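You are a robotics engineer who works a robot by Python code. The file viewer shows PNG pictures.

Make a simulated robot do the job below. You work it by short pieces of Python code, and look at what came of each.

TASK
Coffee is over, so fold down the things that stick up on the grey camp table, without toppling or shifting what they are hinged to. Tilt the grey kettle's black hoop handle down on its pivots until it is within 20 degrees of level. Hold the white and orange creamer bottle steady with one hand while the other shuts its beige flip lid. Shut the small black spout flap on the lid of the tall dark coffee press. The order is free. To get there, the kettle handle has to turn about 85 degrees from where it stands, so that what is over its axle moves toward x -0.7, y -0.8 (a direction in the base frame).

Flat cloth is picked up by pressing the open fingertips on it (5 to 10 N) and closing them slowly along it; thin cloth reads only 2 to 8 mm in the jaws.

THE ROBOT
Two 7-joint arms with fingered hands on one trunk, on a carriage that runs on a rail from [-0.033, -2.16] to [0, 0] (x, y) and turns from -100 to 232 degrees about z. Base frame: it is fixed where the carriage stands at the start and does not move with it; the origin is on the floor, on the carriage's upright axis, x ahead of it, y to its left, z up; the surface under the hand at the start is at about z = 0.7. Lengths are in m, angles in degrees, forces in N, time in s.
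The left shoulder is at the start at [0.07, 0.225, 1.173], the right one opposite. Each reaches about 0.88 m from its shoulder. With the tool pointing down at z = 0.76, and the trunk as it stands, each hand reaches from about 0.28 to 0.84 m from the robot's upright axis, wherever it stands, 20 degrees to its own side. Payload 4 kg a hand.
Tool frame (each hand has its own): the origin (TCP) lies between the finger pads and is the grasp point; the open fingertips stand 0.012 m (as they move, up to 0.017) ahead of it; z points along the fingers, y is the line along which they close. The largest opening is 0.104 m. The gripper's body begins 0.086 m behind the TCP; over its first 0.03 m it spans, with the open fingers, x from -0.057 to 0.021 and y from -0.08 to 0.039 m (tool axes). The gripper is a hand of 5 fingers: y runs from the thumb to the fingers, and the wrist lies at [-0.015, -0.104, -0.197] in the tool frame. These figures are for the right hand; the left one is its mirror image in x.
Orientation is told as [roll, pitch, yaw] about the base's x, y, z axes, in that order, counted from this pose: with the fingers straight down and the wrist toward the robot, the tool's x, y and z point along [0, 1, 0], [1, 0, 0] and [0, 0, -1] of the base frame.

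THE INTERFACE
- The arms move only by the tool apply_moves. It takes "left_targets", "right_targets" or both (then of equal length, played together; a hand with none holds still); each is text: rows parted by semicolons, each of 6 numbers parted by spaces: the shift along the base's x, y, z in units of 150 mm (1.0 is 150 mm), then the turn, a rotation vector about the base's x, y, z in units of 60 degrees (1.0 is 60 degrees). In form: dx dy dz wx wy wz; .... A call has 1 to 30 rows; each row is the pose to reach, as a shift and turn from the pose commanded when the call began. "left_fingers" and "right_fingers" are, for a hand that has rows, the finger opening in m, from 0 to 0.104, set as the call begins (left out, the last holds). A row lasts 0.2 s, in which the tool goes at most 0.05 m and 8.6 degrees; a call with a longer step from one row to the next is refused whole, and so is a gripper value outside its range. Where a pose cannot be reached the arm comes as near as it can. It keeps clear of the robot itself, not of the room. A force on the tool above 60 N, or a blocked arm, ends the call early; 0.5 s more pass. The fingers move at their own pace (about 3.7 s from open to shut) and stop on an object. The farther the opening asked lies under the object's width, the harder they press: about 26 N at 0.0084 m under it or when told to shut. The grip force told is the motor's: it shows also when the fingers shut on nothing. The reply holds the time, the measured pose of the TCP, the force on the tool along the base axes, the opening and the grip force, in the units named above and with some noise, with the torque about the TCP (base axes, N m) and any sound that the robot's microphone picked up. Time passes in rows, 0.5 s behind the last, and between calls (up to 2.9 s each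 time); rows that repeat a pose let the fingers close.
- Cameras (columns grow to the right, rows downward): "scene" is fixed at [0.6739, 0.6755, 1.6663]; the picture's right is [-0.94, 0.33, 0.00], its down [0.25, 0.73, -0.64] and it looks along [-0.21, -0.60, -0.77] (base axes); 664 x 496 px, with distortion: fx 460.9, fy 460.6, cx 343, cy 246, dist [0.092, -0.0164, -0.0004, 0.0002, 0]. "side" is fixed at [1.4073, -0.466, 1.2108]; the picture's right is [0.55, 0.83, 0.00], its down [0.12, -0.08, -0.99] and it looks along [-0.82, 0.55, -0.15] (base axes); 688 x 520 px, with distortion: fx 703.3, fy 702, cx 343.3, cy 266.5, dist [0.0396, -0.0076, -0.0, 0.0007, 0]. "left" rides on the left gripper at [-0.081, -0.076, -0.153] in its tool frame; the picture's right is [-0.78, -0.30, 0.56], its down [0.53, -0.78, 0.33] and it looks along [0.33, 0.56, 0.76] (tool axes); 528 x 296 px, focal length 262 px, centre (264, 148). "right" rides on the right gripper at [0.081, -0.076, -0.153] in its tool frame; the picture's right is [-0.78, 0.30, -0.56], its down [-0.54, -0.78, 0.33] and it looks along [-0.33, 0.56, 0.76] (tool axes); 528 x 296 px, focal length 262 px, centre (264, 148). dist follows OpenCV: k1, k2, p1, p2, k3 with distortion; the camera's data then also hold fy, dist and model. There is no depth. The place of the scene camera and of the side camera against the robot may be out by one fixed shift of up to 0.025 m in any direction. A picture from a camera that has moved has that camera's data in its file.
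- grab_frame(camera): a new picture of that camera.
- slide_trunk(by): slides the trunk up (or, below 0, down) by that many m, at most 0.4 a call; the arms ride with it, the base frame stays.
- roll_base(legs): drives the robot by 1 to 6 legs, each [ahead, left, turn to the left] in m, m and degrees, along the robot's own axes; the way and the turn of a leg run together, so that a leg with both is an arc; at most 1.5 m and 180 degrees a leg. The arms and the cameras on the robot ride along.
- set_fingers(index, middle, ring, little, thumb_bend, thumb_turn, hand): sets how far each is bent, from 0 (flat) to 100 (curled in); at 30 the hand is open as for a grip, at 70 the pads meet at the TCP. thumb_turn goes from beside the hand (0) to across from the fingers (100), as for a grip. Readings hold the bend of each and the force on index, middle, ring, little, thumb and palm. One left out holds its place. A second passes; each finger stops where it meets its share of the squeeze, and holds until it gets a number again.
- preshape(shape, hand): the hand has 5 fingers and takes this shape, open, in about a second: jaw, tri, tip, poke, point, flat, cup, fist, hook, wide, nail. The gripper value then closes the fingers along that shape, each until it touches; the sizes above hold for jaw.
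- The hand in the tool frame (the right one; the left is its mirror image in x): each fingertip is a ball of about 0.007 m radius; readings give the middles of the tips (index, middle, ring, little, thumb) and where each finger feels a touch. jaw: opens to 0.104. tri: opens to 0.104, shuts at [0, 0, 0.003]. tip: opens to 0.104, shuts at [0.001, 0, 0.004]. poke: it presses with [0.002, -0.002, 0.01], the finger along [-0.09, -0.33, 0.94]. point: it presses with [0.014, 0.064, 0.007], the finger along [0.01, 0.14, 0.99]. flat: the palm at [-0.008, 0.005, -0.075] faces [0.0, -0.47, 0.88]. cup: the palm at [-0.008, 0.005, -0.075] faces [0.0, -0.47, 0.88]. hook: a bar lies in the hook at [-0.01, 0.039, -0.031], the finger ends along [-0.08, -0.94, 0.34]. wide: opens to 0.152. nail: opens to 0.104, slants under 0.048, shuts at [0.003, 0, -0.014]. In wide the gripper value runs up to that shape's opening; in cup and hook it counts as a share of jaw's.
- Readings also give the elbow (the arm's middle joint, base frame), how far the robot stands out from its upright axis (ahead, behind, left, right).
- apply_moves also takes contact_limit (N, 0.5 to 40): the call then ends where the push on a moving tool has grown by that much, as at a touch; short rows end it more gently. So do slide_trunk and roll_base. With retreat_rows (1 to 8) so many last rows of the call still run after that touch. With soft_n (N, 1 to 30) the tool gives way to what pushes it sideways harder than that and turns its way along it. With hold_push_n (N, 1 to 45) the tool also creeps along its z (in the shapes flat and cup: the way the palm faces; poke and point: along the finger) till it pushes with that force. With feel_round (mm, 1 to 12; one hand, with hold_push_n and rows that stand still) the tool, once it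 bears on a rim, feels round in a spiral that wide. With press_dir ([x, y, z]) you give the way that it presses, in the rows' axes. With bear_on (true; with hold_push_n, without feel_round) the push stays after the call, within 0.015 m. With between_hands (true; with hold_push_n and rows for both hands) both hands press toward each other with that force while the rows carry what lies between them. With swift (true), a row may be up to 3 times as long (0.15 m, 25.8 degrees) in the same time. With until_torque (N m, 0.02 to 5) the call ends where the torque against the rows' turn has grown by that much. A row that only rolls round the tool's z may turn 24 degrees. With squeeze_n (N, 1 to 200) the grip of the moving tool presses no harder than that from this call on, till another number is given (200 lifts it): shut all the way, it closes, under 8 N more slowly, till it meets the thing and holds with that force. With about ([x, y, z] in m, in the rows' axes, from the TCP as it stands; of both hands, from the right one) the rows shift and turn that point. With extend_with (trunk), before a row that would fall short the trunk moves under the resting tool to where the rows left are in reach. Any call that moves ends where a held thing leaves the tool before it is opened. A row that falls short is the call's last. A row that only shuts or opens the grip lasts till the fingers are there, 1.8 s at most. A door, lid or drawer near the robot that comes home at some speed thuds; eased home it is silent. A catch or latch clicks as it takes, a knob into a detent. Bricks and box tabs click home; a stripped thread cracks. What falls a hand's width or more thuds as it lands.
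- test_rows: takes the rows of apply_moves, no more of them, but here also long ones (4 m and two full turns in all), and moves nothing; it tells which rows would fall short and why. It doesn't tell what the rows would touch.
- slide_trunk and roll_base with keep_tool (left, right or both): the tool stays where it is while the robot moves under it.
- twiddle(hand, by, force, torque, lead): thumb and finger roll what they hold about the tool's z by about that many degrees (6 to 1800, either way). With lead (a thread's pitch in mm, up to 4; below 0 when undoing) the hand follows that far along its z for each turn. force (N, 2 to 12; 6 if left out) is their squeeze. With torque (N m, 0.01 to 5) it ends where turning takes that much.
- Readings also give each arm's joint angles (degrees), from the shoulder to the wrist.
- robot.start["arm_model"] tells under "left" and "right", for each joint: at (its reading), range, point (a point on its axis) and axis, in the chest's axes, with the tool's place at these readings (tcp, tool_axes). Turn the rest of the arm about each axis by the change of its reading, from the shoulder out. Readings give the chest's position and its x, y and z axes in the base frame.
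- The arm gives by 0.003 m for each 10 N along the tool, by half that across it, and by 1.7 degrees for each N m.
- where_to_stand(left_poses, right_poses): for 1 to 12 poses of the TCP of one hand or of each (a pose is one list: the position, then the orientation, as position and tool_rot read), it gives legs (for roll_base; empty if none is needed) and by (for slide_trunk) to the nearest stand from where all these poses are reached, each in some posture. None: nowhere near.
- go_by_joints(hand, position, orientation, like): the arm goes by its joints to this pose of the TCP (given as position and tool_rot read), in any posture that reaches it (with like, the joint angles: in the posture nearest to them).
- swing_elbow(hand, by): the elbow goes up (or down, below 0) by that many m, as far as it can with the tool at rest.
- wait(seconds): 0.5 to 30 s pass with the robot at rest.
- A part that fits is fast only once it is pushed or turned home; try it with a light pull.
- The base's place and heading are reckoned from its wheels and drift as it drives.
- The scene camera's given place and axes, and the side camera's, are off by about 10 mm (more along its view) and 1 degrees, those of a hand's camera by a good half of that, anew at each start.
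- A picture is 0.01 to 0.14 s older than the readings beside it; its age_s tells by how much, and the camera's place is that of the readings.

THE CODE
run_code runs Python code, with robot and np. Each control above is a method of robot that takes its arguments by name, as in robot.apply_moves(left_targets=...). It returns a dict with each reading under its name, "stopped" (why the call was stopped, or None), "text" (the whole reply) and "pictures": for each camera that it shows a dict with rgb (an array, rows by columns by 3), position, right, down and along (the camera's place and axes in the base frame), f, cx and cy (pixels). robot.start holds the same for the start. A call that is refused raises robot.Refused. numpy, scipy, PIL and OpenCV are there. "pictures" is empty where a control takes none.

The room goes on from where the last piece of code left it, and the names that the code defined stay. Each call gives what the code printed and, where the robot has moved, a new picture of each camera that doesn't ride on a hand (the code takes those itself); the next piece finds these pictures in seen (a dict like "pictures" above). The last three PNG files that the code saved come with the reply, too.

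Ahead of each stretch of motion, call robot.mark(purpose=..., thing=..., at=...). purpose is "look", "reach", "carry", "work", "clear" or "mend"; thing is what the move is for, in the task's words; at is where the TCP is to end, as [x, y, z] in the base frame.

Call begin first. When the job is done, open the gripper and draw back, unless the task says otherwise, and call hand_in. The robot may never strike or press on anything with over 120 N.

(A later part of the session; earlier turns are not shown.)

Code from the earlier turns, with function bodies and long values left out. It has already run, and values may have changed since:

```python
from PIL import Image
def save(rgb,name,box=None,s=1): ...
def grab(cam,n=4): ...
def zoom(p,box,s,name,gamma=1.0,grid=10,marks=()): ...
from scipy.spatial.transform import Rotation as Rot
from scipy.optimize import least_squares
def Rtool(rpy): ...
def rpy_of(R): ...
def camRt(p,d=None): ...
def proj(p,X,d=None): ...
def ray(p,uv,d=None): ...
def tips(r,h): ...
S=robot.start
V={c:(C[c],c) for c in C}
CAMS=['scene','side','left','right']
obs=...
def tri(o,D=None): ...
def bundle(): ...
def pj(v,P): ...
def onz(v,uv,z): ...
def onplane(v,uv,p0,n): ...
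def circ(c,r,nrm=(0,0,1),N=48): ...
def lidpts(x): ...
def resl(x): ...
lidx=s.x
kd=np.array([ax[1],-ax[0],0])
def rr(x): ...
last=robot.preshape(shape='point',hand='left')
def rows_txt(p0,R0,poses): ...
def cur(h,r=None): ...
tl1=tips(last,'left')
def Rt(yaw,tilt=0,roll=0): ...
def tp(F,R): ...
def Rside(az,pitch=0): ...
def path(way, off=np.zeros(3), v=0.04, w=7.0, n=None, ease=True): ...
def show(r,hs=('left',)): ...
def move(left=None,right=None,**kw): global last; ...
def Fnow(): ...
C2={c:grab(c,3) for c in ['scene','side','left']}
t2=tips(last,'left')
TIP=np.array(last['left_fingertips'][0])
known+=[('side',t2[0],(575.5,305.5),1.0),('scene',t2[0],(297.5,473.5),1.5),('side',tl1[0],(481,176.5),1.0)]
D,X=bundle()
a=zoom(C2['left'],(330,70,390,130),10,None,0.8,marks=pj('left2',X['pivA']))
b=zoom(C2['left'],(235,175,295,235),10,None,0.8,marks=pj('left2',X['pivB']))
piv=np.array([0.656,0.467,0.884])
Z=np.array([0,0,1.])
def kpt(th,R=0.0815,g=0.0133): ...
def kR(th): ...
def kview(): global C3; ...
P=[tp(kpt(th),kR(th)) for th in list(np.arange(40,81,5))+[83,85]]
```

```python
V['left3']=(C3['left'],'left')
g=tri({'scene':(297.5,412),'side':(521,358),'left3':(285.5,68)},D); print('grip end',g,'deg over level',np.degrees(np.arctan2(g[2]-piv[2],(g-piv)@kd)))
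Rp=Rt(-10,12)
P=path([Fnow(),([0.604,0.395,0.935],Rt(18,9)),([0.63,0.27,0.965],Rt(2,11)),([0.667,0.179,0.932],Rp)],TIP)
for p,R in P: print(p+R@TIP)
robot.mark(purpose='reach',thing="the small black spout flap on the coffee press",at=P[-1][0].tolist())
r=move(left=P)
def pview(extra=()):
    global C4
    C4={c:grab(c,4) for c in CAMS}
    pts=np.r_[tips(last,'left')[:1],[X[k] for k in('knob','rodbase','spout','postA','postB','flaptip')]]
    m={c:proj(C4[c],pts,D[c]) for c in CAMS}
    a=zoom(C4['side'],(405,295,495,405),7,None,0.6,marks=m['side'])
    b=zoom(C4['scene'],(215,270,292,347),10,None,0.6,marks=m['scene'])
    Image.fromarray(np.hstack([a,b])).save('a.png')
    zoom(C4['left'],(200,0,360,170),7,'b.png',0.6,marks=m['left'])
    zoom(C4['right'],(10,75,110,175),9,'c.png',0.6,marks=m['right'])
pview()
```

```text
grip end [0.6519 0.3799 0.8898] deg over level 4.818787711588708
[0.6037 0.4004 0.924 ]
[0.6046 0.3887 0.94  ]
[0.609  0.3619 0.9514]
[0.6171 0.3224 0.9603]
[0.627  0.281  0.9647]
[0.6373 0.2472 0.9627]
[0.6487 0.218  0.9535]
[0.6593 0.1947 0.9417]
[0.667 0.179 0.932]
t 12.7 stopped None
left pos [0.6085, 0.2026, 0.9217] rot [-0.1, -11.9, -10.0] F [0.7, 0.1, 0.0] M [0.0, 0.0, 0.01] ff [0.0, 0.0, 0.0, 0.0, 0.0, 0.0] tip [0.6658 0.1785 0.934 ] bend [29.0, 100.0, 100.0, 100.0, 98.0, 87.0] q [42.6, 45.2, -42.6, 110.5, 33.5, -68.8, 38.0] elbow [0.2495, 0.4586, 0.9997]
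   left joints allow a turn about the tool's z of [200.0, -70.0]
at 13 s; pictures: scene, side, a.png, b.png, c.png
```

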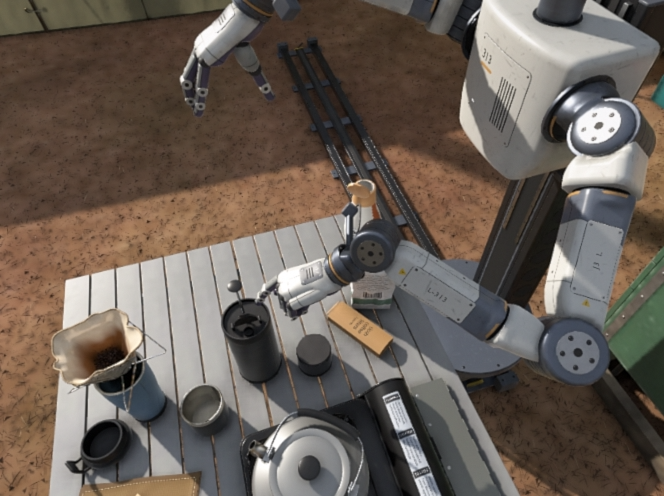

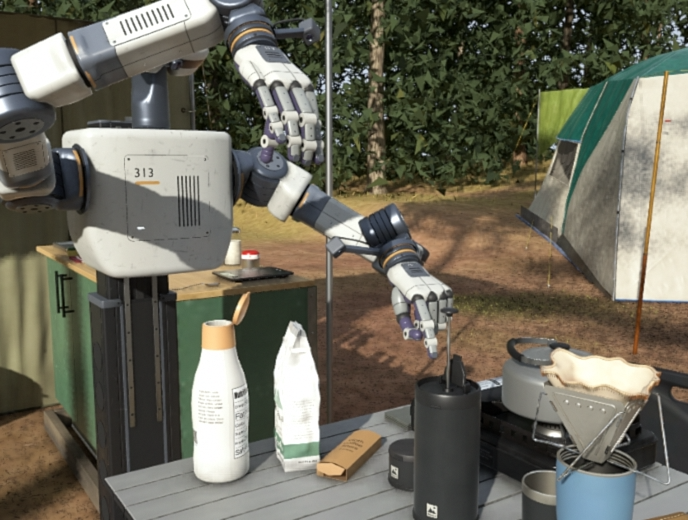

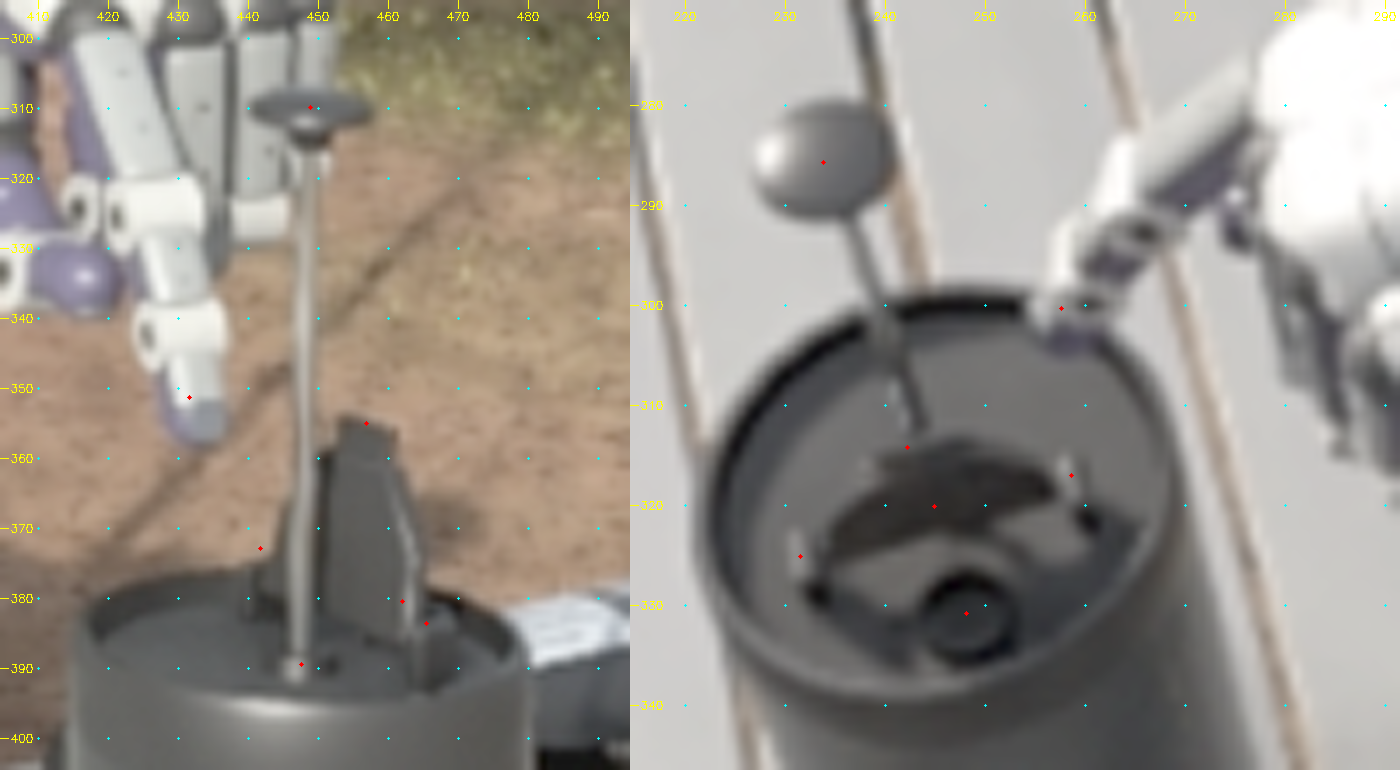

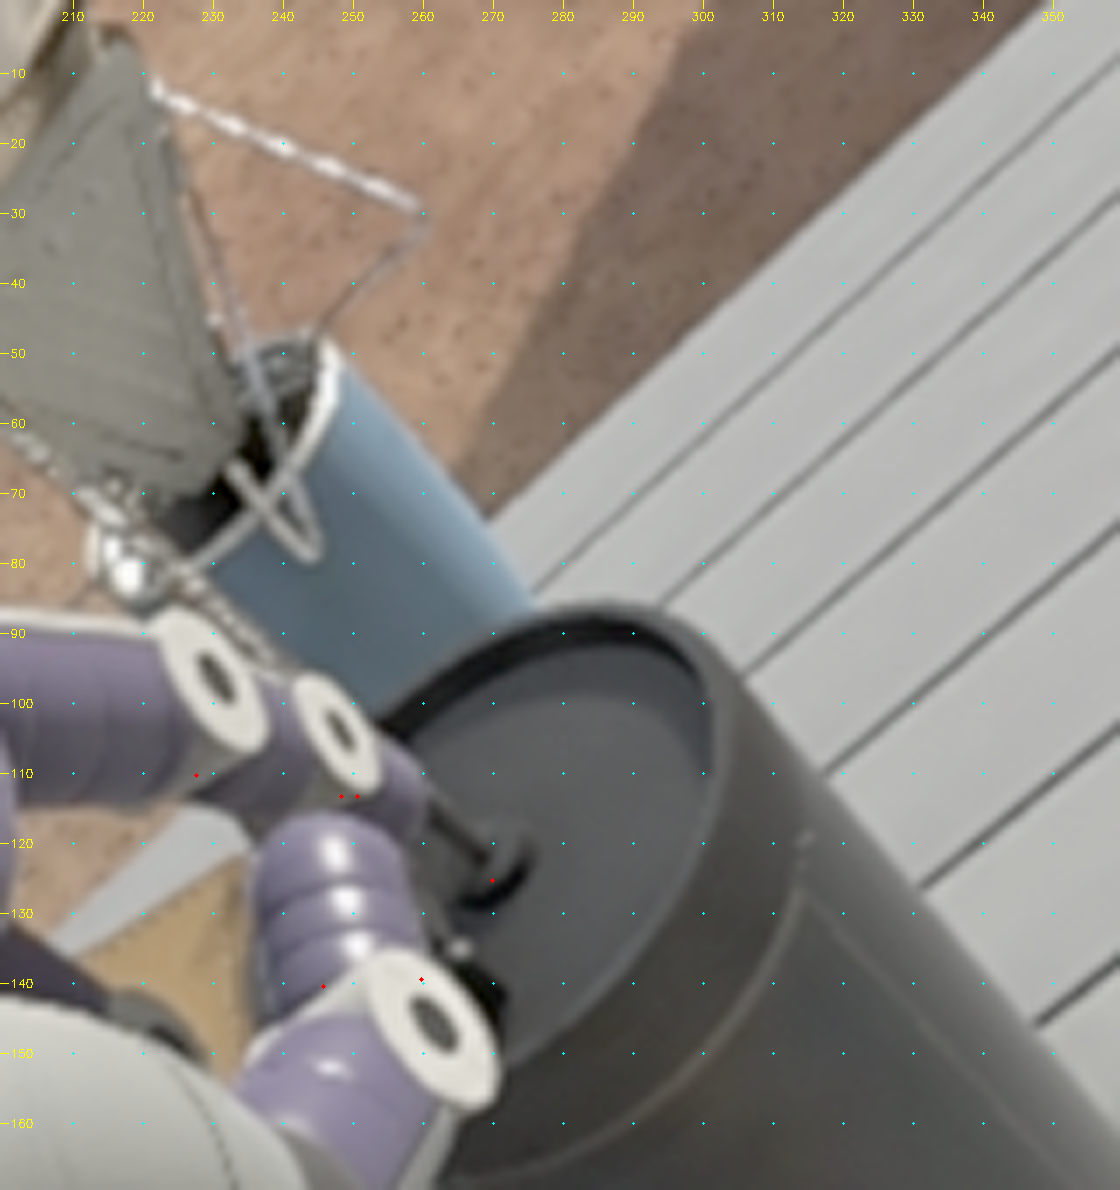

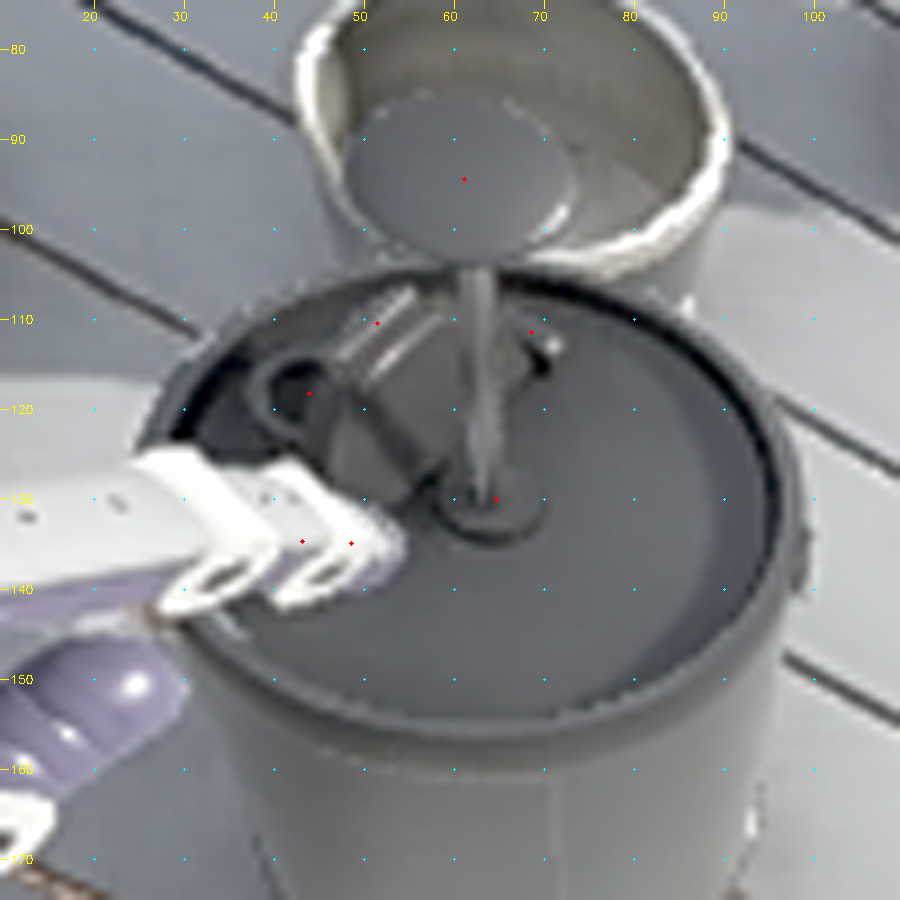

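```python
def refresh():
    global last
    r=robot.grab_frame(camera='side')
    if 'left_position' in r: last=r
    else: print('no readings',r.keys())
refresh(); show(last)
def fpt(th,x,r=0.024,g=0.009):
    t=np.radians(th); return np.array([x,0.194+r*np.sin(t)-g*np.cos(t),0.896+r*np.cos(t)+g*np.sin(t)])
W=[[0.673,0.179,0.927],[0.680,0.180,0.922],fpt(0,0.6855),fpt(12,0.688),fpt(24,0.691),fpt(36,0.694),fpt(48,0.696,0.0235),fpt(60,0.697,0.023),fpt(72,0.697,0.022)]
P=[tp(w,Rp) for w in W]
robot.mark(purpose='work',thing="the small black spout flap on the coffee press",at=tp(fpt(90,0.697,0.021),Rp)[0].tolist())
r=move(left=P,contact_limit=2.5)
print(W[-1])
pview()
```

```text
no readings dict_keys(['stopped', 'text', 'taken', 'pictures'])
t 12.7 stopped None
left pos [0.6085, 0.2026, 0.9217] rot [-0.1, -11.9, -10.0] F [0.7, 0.1, 0.0] M [0.0, 0.0, 0.01] ff [0.0, 0.0, 0.0, 0.0, 0.0, 0.0] tip [0.6658 0.1785 0.934 ] bend [29.0, 100.0, 100.0, 100.0, 98.0, 87.0] q [42.6, 45.2, -42.6, 110.5, 33.5, -68.8, 38.0] elbow [0.2495, 0.4586, 0.9997]
   left joints allow a turn about the tool's z of [200.0, -70.0]
t 15.5 stopped None
left pos [0.6415, 0.2382, 0.8973] rot [-0.2, -12.0, -10.0] F [-0.2, -0.8, 0.1] M [0.03, -0.03, 0.0] ff [0.2, 0.0, 0.0, 0.0, 0.1, 0.0] tip [0.6986 0.2148 0.9103] bend [29.0, 100.0, 100.0, 100.0, 98.0, 87.0] q [42.7, 46.2, -43.1, 101.7, 36.4, -60.5, 32.7] elbow [0.2504, 0.4631, 1.0044]
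   left joints allow a turn about the tool's z of [190.0, -120.0]
[0.697  0.2121 0.9114]
at 16 s; pictures: scene, side, a.png, b.png, c.png
```

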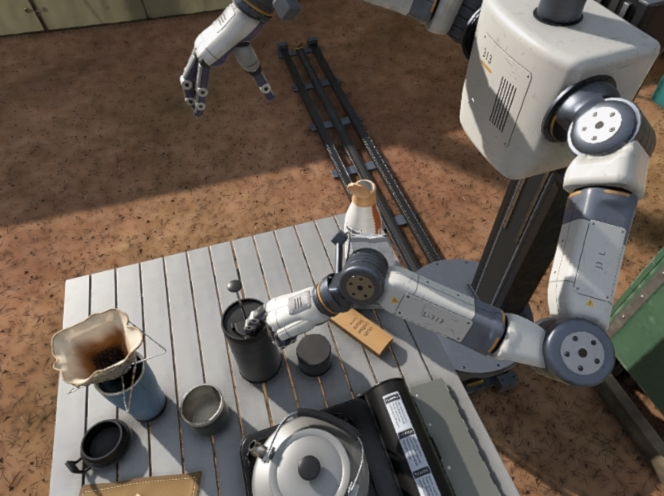

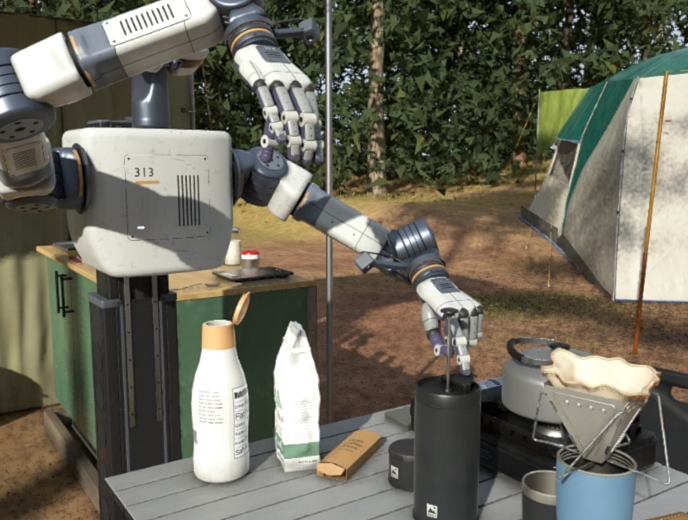

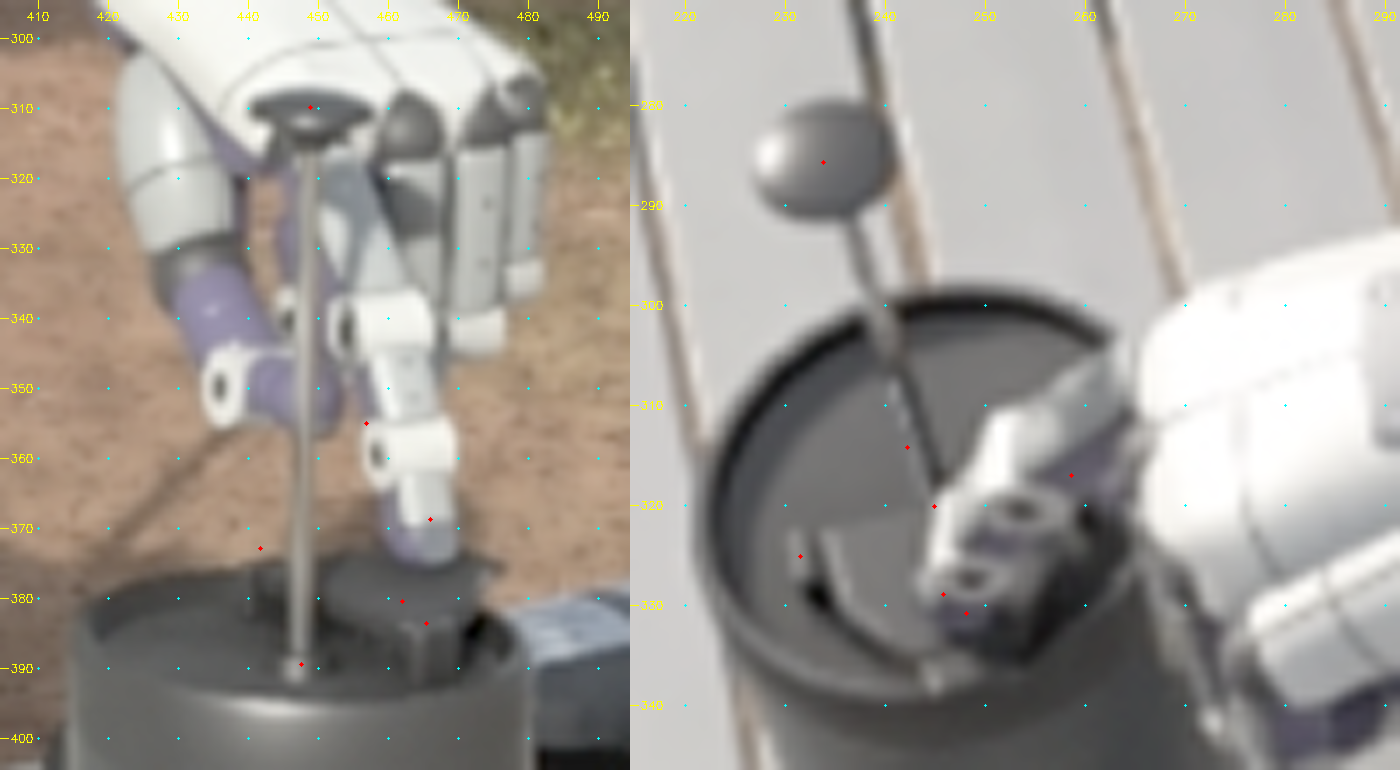

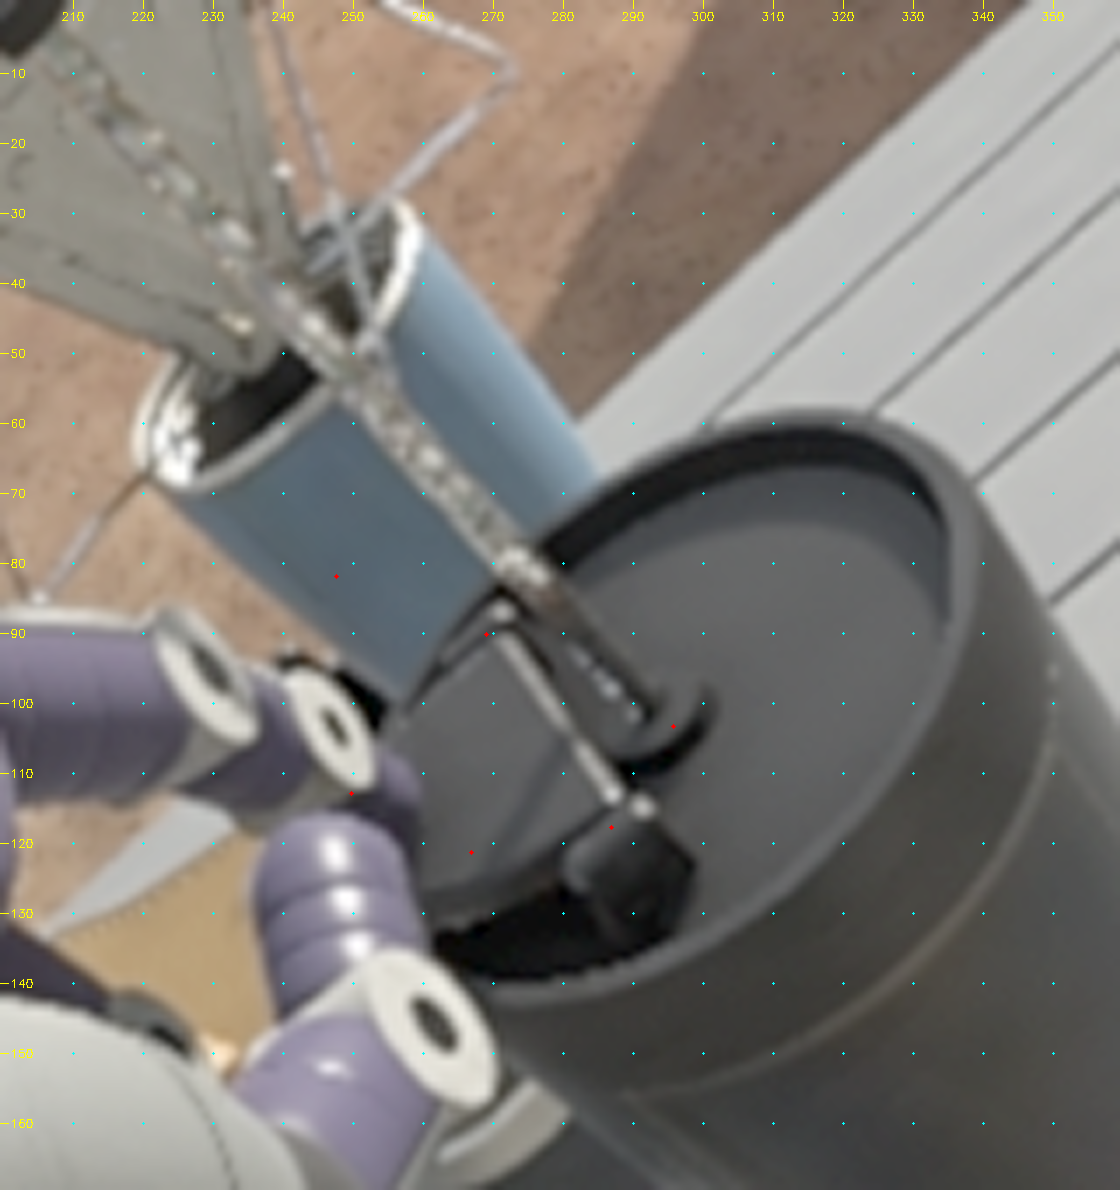

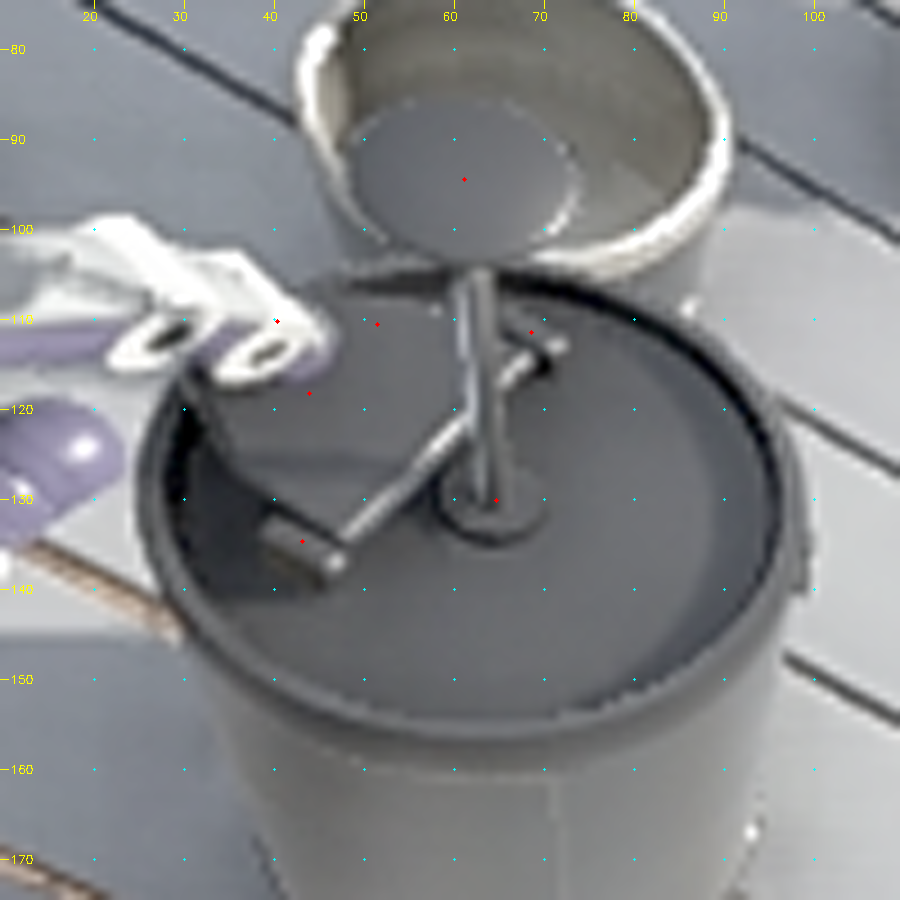

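```python
p,R=cur('left')
r=move(left=[(p+[0,0,-0.001*i],R) for i in range(1,12)],contact_limit=4)
print(r['text'])
pview()
```

```text
t 17.8 stopped stopped in row 9 (left hand): the force on the tool changed by as much as was asked; the commanded pose now lies on the row's line, as far along as the tool got
left pos [0.6403, 0.2368, 0.8933] rot [-0.3, -12.5, -10.0] F [0.8, -1.2, 2.3] M [-0.04, -0.09, -0.04] ff [2.1, 0.1, 0.1, 0.1, 0.0, 0.0] tip [0.6989 0.2107 0.9083] bend [29.0, 100.0, 100.0, 100.0, 98.0, 87.0] q [42.0, 46.2, -43.1, 101.6, 35.8, -59.5, 32.8] elbow [0.2449, 0.4624, 1.0028]
   left_touch [[-0.0141, 0.0617, 0.0048], None, None, None, None]
   left joints allow a turn about the tool's z of [180.0, -90.0]
   heard thud
   stopped in row 9 (left hand) the force on the tool changed by as much as was asked; the commanded pose now lies on the row's line, as far along as the tool got
time: 17.8
left_position: [0.6403, 0.2368, 0.8933]
left_tool_rot: [-0.3, -12.5, -10.0]
left_contact_force: [0.8, -1.2, 2.3]
left_moment: [-0.04, -0.09, -0.04]
left_grip_width: 0.0956
left_gripper_force: 0.0
left_shape: point
left_bend: [29.0, 100.0, 100.0, 100.0, 98.0, 87.0]
left_finger forces: [2.1, 0.1, 0.1, 0.1, 0.0, 0.0]
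left_fingertips: [[-0.0155, 0.064, -0.0011], [0.0093, -0.007, -0.0571], [0.0254, -0.0094, -0.0632], [0.0369, -0.0103, -0.067], [-0.0171, 0.0309, -0.0269]]
left_touch: [[-0.0141, 0.0617, 0.0048], -, -, -, -]
left_joint angles: [42.0, 46.2, -43.1, 101.6, 35.8, -59.5, 32.8]
left_elbow: [0.2449, 0.4624, 1.0028]
right_position: [0.6184, -0.025, 1.2109]
right_tool_rot: [-0.1, -0.1, 0.0]
right_contact_force: [0.2, 0.8, 0.5]
right_moment: [0.03, 0.0, 0.02]
right_grip_width: 0.1036
right_gripper_force: 0.0
right_shape: jaw
right_bend: [30.0, 30.0, 30.0, 30.0, 30.0, 97.0]
right_finger forces: [0.0, 0.0, 0.0, 0.0, 0.0, 0.0]
right_fingertips: [[0.0055, 0.0573, 0.0038], [-0.0118, 0.0592, 0.0036], [-0.0278, 0.0585, -0.0001], [-0.0429, 0.0568, -0.0187], [-0.0004, -0.0594, 0.0024]]
right_joint angles: [109.1, 16.7, -76.6, 78.5, -108.4, 94.2, -120.9]
right_elbow: [0.3805, -0.3035, 1.2889]
left joints allow a turn about the tool's z of: [180.0, -90.0]
trunk travel left (down, up): [-0.668, 0.272]
robot x, y, heading: [0.0041, 0.0002, 0.2]
stands out: [0.709, 0.228, 0.542, 2.382]
chest position: [0.0002, -0.0002, 1.1731]
chest axes: [[1.0, -0.0001, 0.0002], [0.0001, 1.0, 0.0003], [-0.0002, -0.0003, 1.0]]
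heard: thud
stopped in row 9 (left hand): the force on the tool changed by as much as was asked; the commanded pose now lies on the row's line, as far along as the tool got
at 18 s; pictures: scene, side, a.png, b.png, c.png
```

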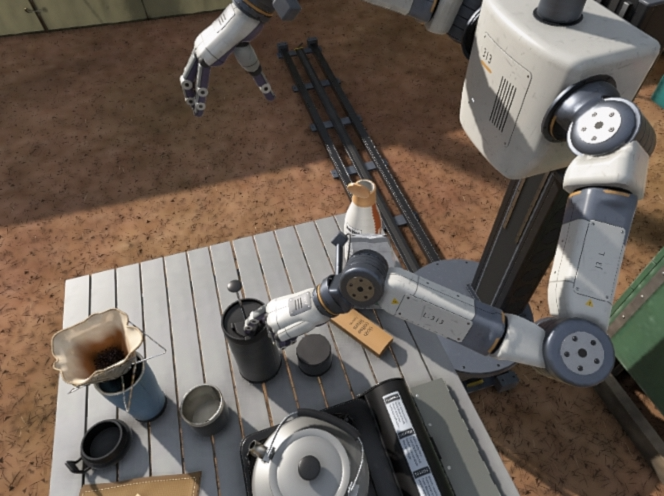

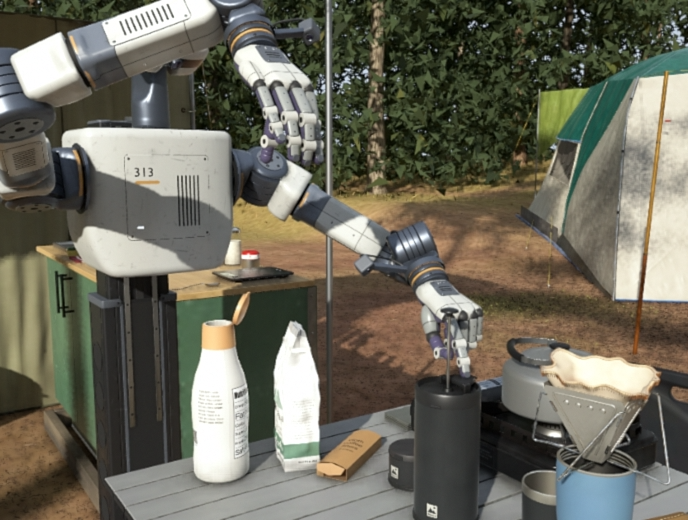

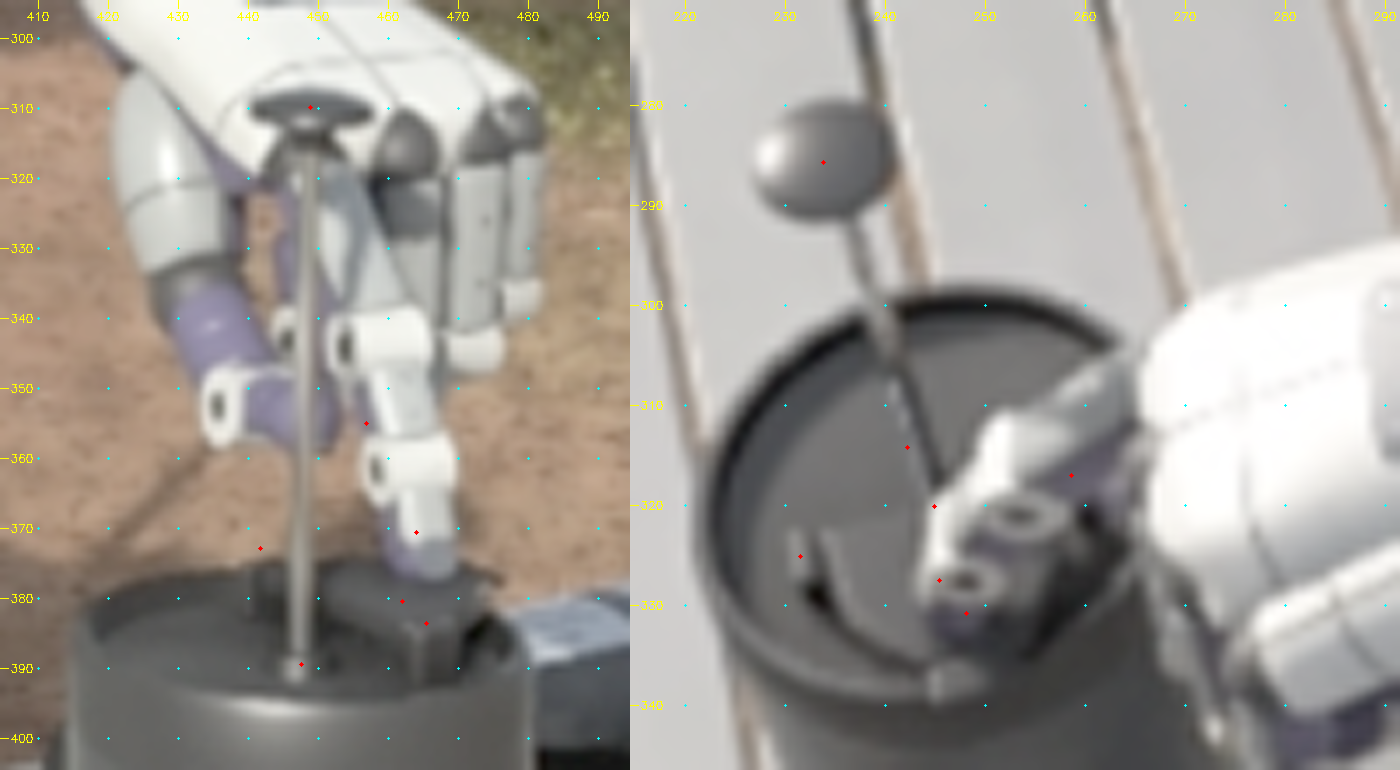

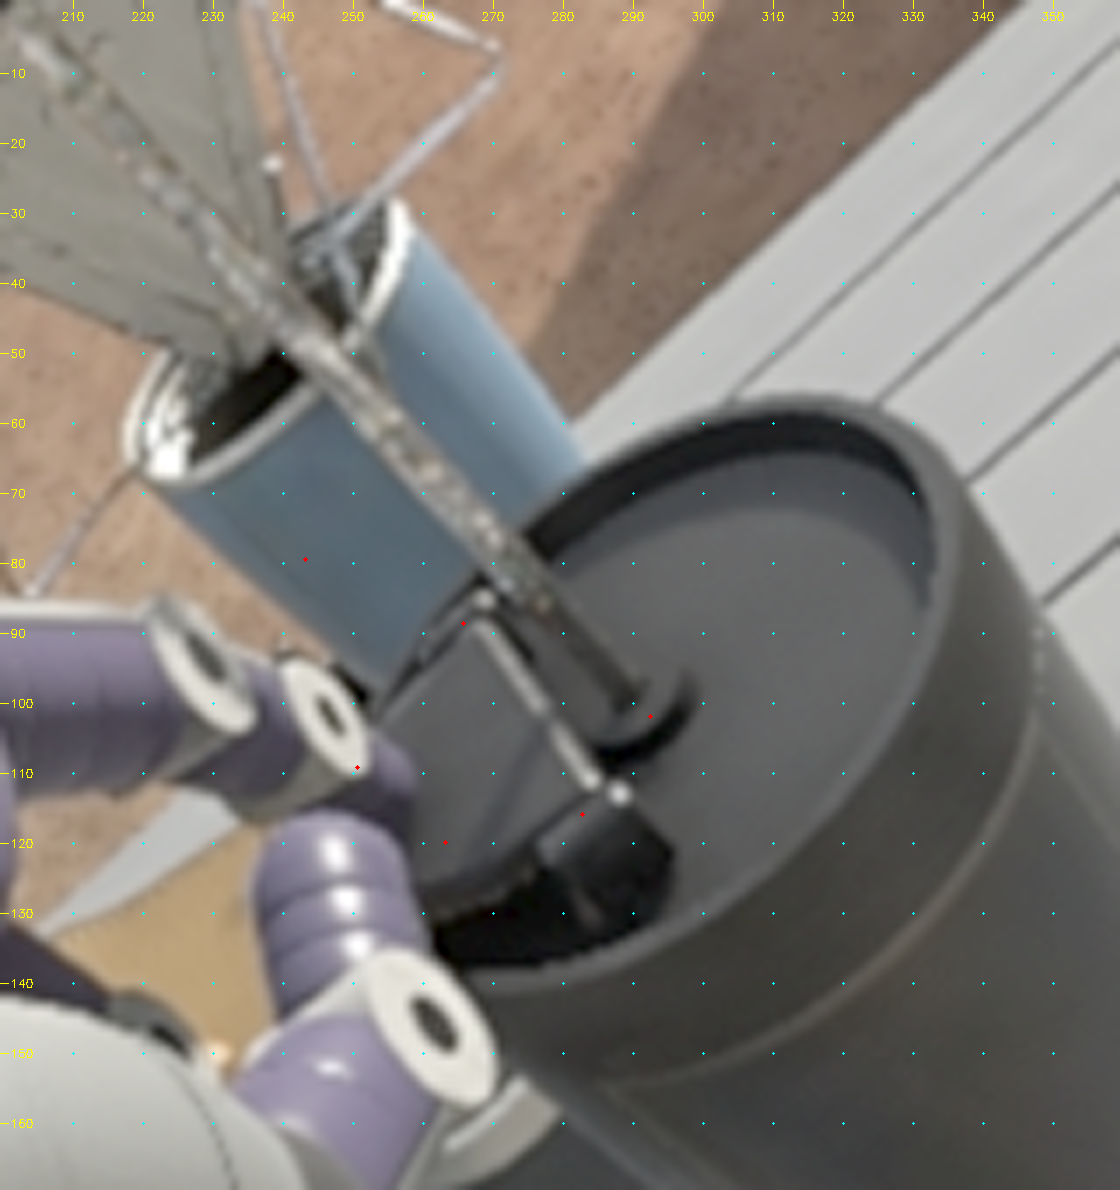

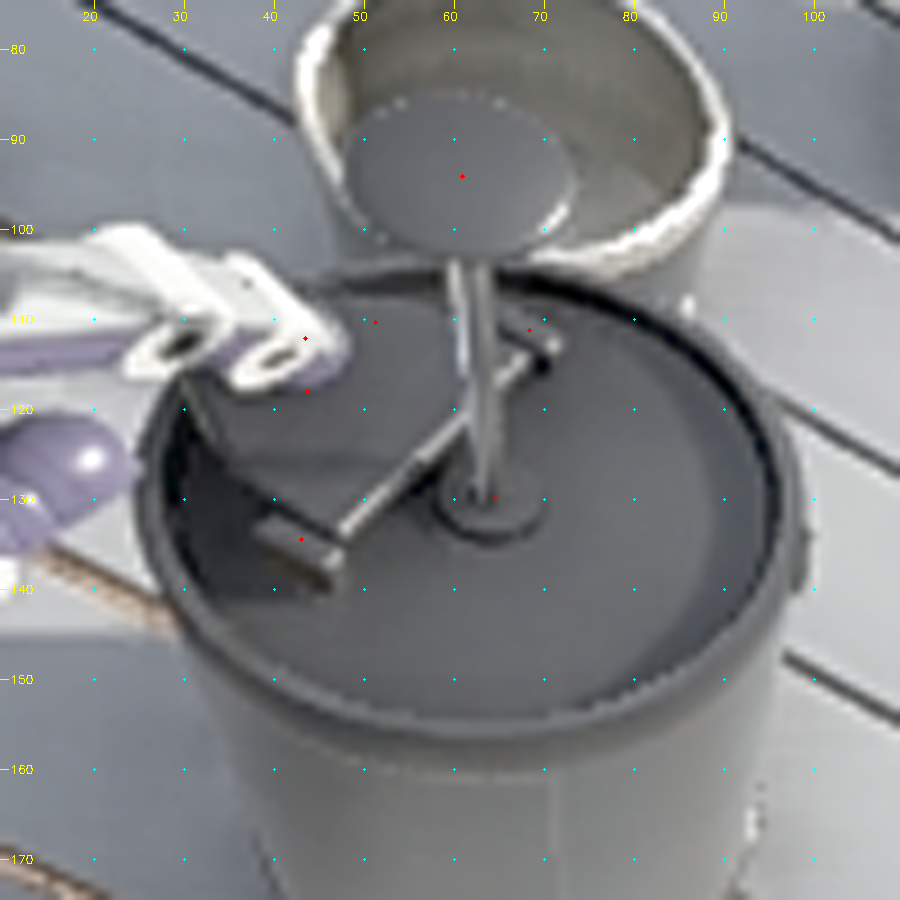

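```python
print('tab corner',tri({'side':(476,377.3),'scene':(244.5,339.3)},D))
CT={}
for h in('left','right'):
    Rc,tc=camRt(S['pictures'][h]); p,R=cur(h,S); CT[h]=(R.T@Rc,R.T@(tc-p))
def settled(h):
    o=[]
    for _ in range(3):
        Rc,tc=camRt(robot.grab_frame(camera=h)['pictures'][h]); R=Rc@CT[h][0].T; o.append((tc-R@CT[h][1],R))
    return np.mean([a for a,b in o],0),Rot.from_matrix([b for a,b in o]).mean().as_matrix()
for h in('left','right'): p,R=settled(h); print(h,p,rpy_of(R))
s=least_squares(resl,lidx,x_scale=[.01,.01,.01,.2,.2,.01,.01],jac=lambda x:np.array([(resl(x+e)-resl(x-e))/(2*e.sum()) for e in np.diag([1e-4]*3+[3e-3]*2+[1e-4]*2)]).T); lidx=s.x
bt=X['bottletop']; dd=lidx[:3]-bt; print(bt,lidx,np.degrees(lidx[3:5]),np.degrees(np.arctan2(dd[1],dd[0])))
u=np.array([np.cos(np.radians(47)),np.sin(np.radians(47)),0]); H=bt+0.025*u
Rb=Rt(-80,8)
PL=path([Fnow(),([0.692,0.214,0.945],Rt(-12,12)),([0.58,0.17,1.015],Rt(-48,10)),(H+0.047*u+0.038*Z,Rb)],TIP,n=22)
Rg=Rside(90,10); G=np.array([bt[0],bt[1]+0.004,0.81])
Rm=Rot.from_rotvec(Rot.from_matrix(Rg@cur('right')[1].T).as_rotvec()*0.6).as_matrix()@cur('right')[1]
PR=path([cur('right'),([0.49,-0.16,1.0],Rm),(G-0.115*Rg[:,2]+[0.006,0,0.005],Rg),(G-0.06*Rg[:,2],Rg),(G,Rg)],n=22)
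for a,b in zip(PL,PR): print(a[0]+a[1]@TIP,b[0],rpy_of(b[1]).round(0))
print(robot.test_rows(left_targets=rows_txt(*cur('left'),PL),right_targets=rows_txt(*cur('right'),PR))['text'])
```

```text
tab corner [0.7058 0.2272 0.8974]
left [0.6402 0.2369 0.8914] [ -0.2818 -12.5196  -9.8921]
right [ 0.6184 -0.025   1.2109] [-0.0915 -0.103  -0.0037]
[ 0.3821 -0.0232  0.9479] [0.4074 0.0052 0.9724 0.7746 1.9204 0.0264 0.0043] [ 44.3819 110.0325] 48.37034310769466
[0.6965 0.2133 0.9184] [ 0.6125 -0.0367  1.2011] [ 2. -0. -0.]
[0.6946 0.2138 0.9331] [ 0.6049 -0.051   1.1885] [ 5. -0. -0.]
[0.6918 0.214  0.9457] [ 0.5958 -0.0671  1.1735] [ 9. -0. -0.]
[0.6871 0.2134 0.9559] [ 0.5853 -0.0842  1.1561] [13. -0. -0.]
[0.6798 0.2117 0.9665] [ 0.5734 -0.1014  1.1366] [18. -0. -0.]
[0.6699 0.2087 0.9773] [ 0.5604 -0.118   1.1152] [23. -0. -0.]
[0.6575 0.2044 0.9876] [ 0.5463 -0.1329  1.0921] [28. -0. -0.]
[0.6429 0.1988 0.997 ] [ 0.5313 -0.1453  1.0675] [33. -0. -0.]
[0.6266 0.192  1.0049] [ 0.5155 -0.1543  1.0417] [39. -0. -0.]
[0.6094 0.1844 1.0107] [ 0.4992 -0.1593  1.015 ] [45. -0. -0.]
[0.5922 0.1762 1.0142] [ 0.482  -0.1598  0.9871] [51. -0. -0.]
[0.5757 0.1676 1.015 ] [ 0.4616 -0.1582  0.9548] [58. -0. -0.]
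[0.5591 0.157  1.0147] [ 0.4399 -0.155   0.9208] [65. -0. -0.]
[0.5422 0.1439 1.0139] [ 0.4196 -0.1503  0.8887] [72. -0. -0.]
[0.5253 0.1291 1.0123] [ 0.4029 -0.1441  0.8617] [77. -0. -0.]
[0.5087 0.1131 1.01  ] [ 0.3916 -0.1368  0.842 ] [80. -0. -0.]
[0.4925 0.0967 1.0069] [ 0.3861 -0.1254  0.8308] [80.  0.  0.]
[0.4773 0.0806 1.0031] [ 0.3829 -0.0972  0.824 ] [80.  0.  0.]
[0.4632 0.0652 0.9988] [ 0.3821 -0.0715  0.819 ] [80.  0.  0.]
[0.4506 0.0513 0.9942] [ 0.3821 -0.0508  0.815 ] [80.  0.  0.]
[0.4399 0.0392 0.9898] [ 0.3821 -0.0332  0.812 ] [80.  0.  0.]
[0.4312 0.0295 0.9859] [ 0.3821 -0.0192  0.81  ] [80.  0.  0.]
every row is in reach
left fingertips at the last pose, as now bent (base frame): [[0.431, 0.029, 0.986], [0.44, 0.109, 1.032], [0.456, 0.115, 1.038], [0.467, 0.118, 1.042], [0.421, 0.063, 1.007]]
right fingertips at the last pose, as now bent (base frame): [[0.441, -0.014, 0.816], [0.442, -0.016, 0.799], [0.442, -0.023, 0.783], [0.44, -0.045, 0.771], [0.324, -0.017, 0.81]]
at 18 s; pictures: scene, side
```

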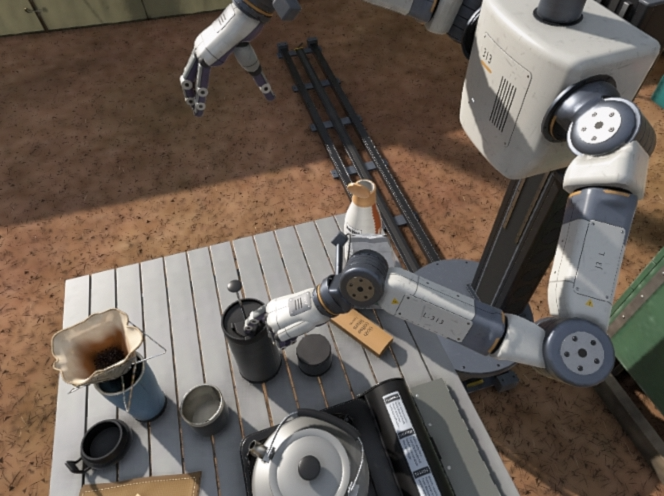

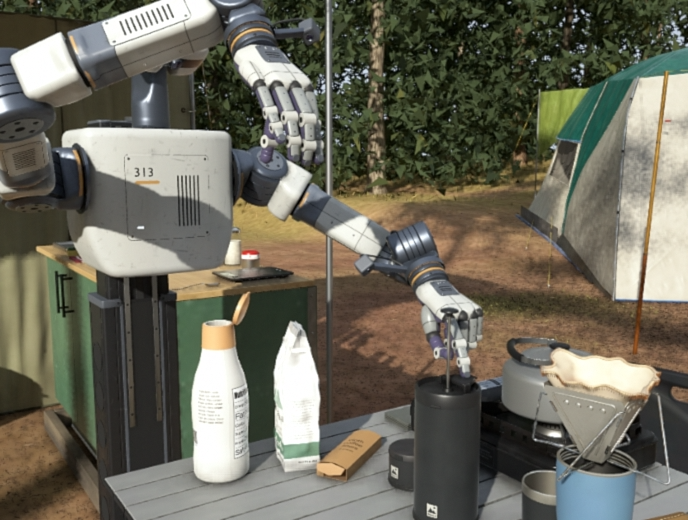

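```python
def sync():
    for h in('left','right'):
        p,R=settled(h); last[h+'_position']=p.tolist(); last[h+'_tool_rot']=rpy_of(R).tolist()
sync()
P=path([Fnow(),([0.696,0.215,0.925],Rt(-10,12)),([0.672,0.21,0.965],Rt(-17,12))],TIP,n=4)
robot.mark(purpose='clear',thing="the small black spout flap on the coffee press",at=P[-1][0].tolist())
r=move(left=P)
pview()
zoom(C4['left'],(220,60,380,220),7,'b.png',0.55)
```

```text
t 19.2 stopped None
left pos [0.6188, 0.242, 0.9517] rot [0.5, -11.8, -16.7] F [0.1, -0.4, 0.3] M [-0.02, 0.02, -0.01] ff [0.1, 0.0, 0.0, 0.1, 0.0, 0.0] tip [0.6739 0.2106 0.9646] bend [29.0, 100.0, 100.0, 100.0, 98.0, 87.0] q [46.1, 51.1, -40.5, 107.3, 47.4, -64.0, 25.5] elbow [0.2399, 0.4816, 1.0313]
   left joints allow a turn about the tool's z of [190.0, -140.0]
at 19 s; pictures: scene, side, a.png, c.png, b.png
```

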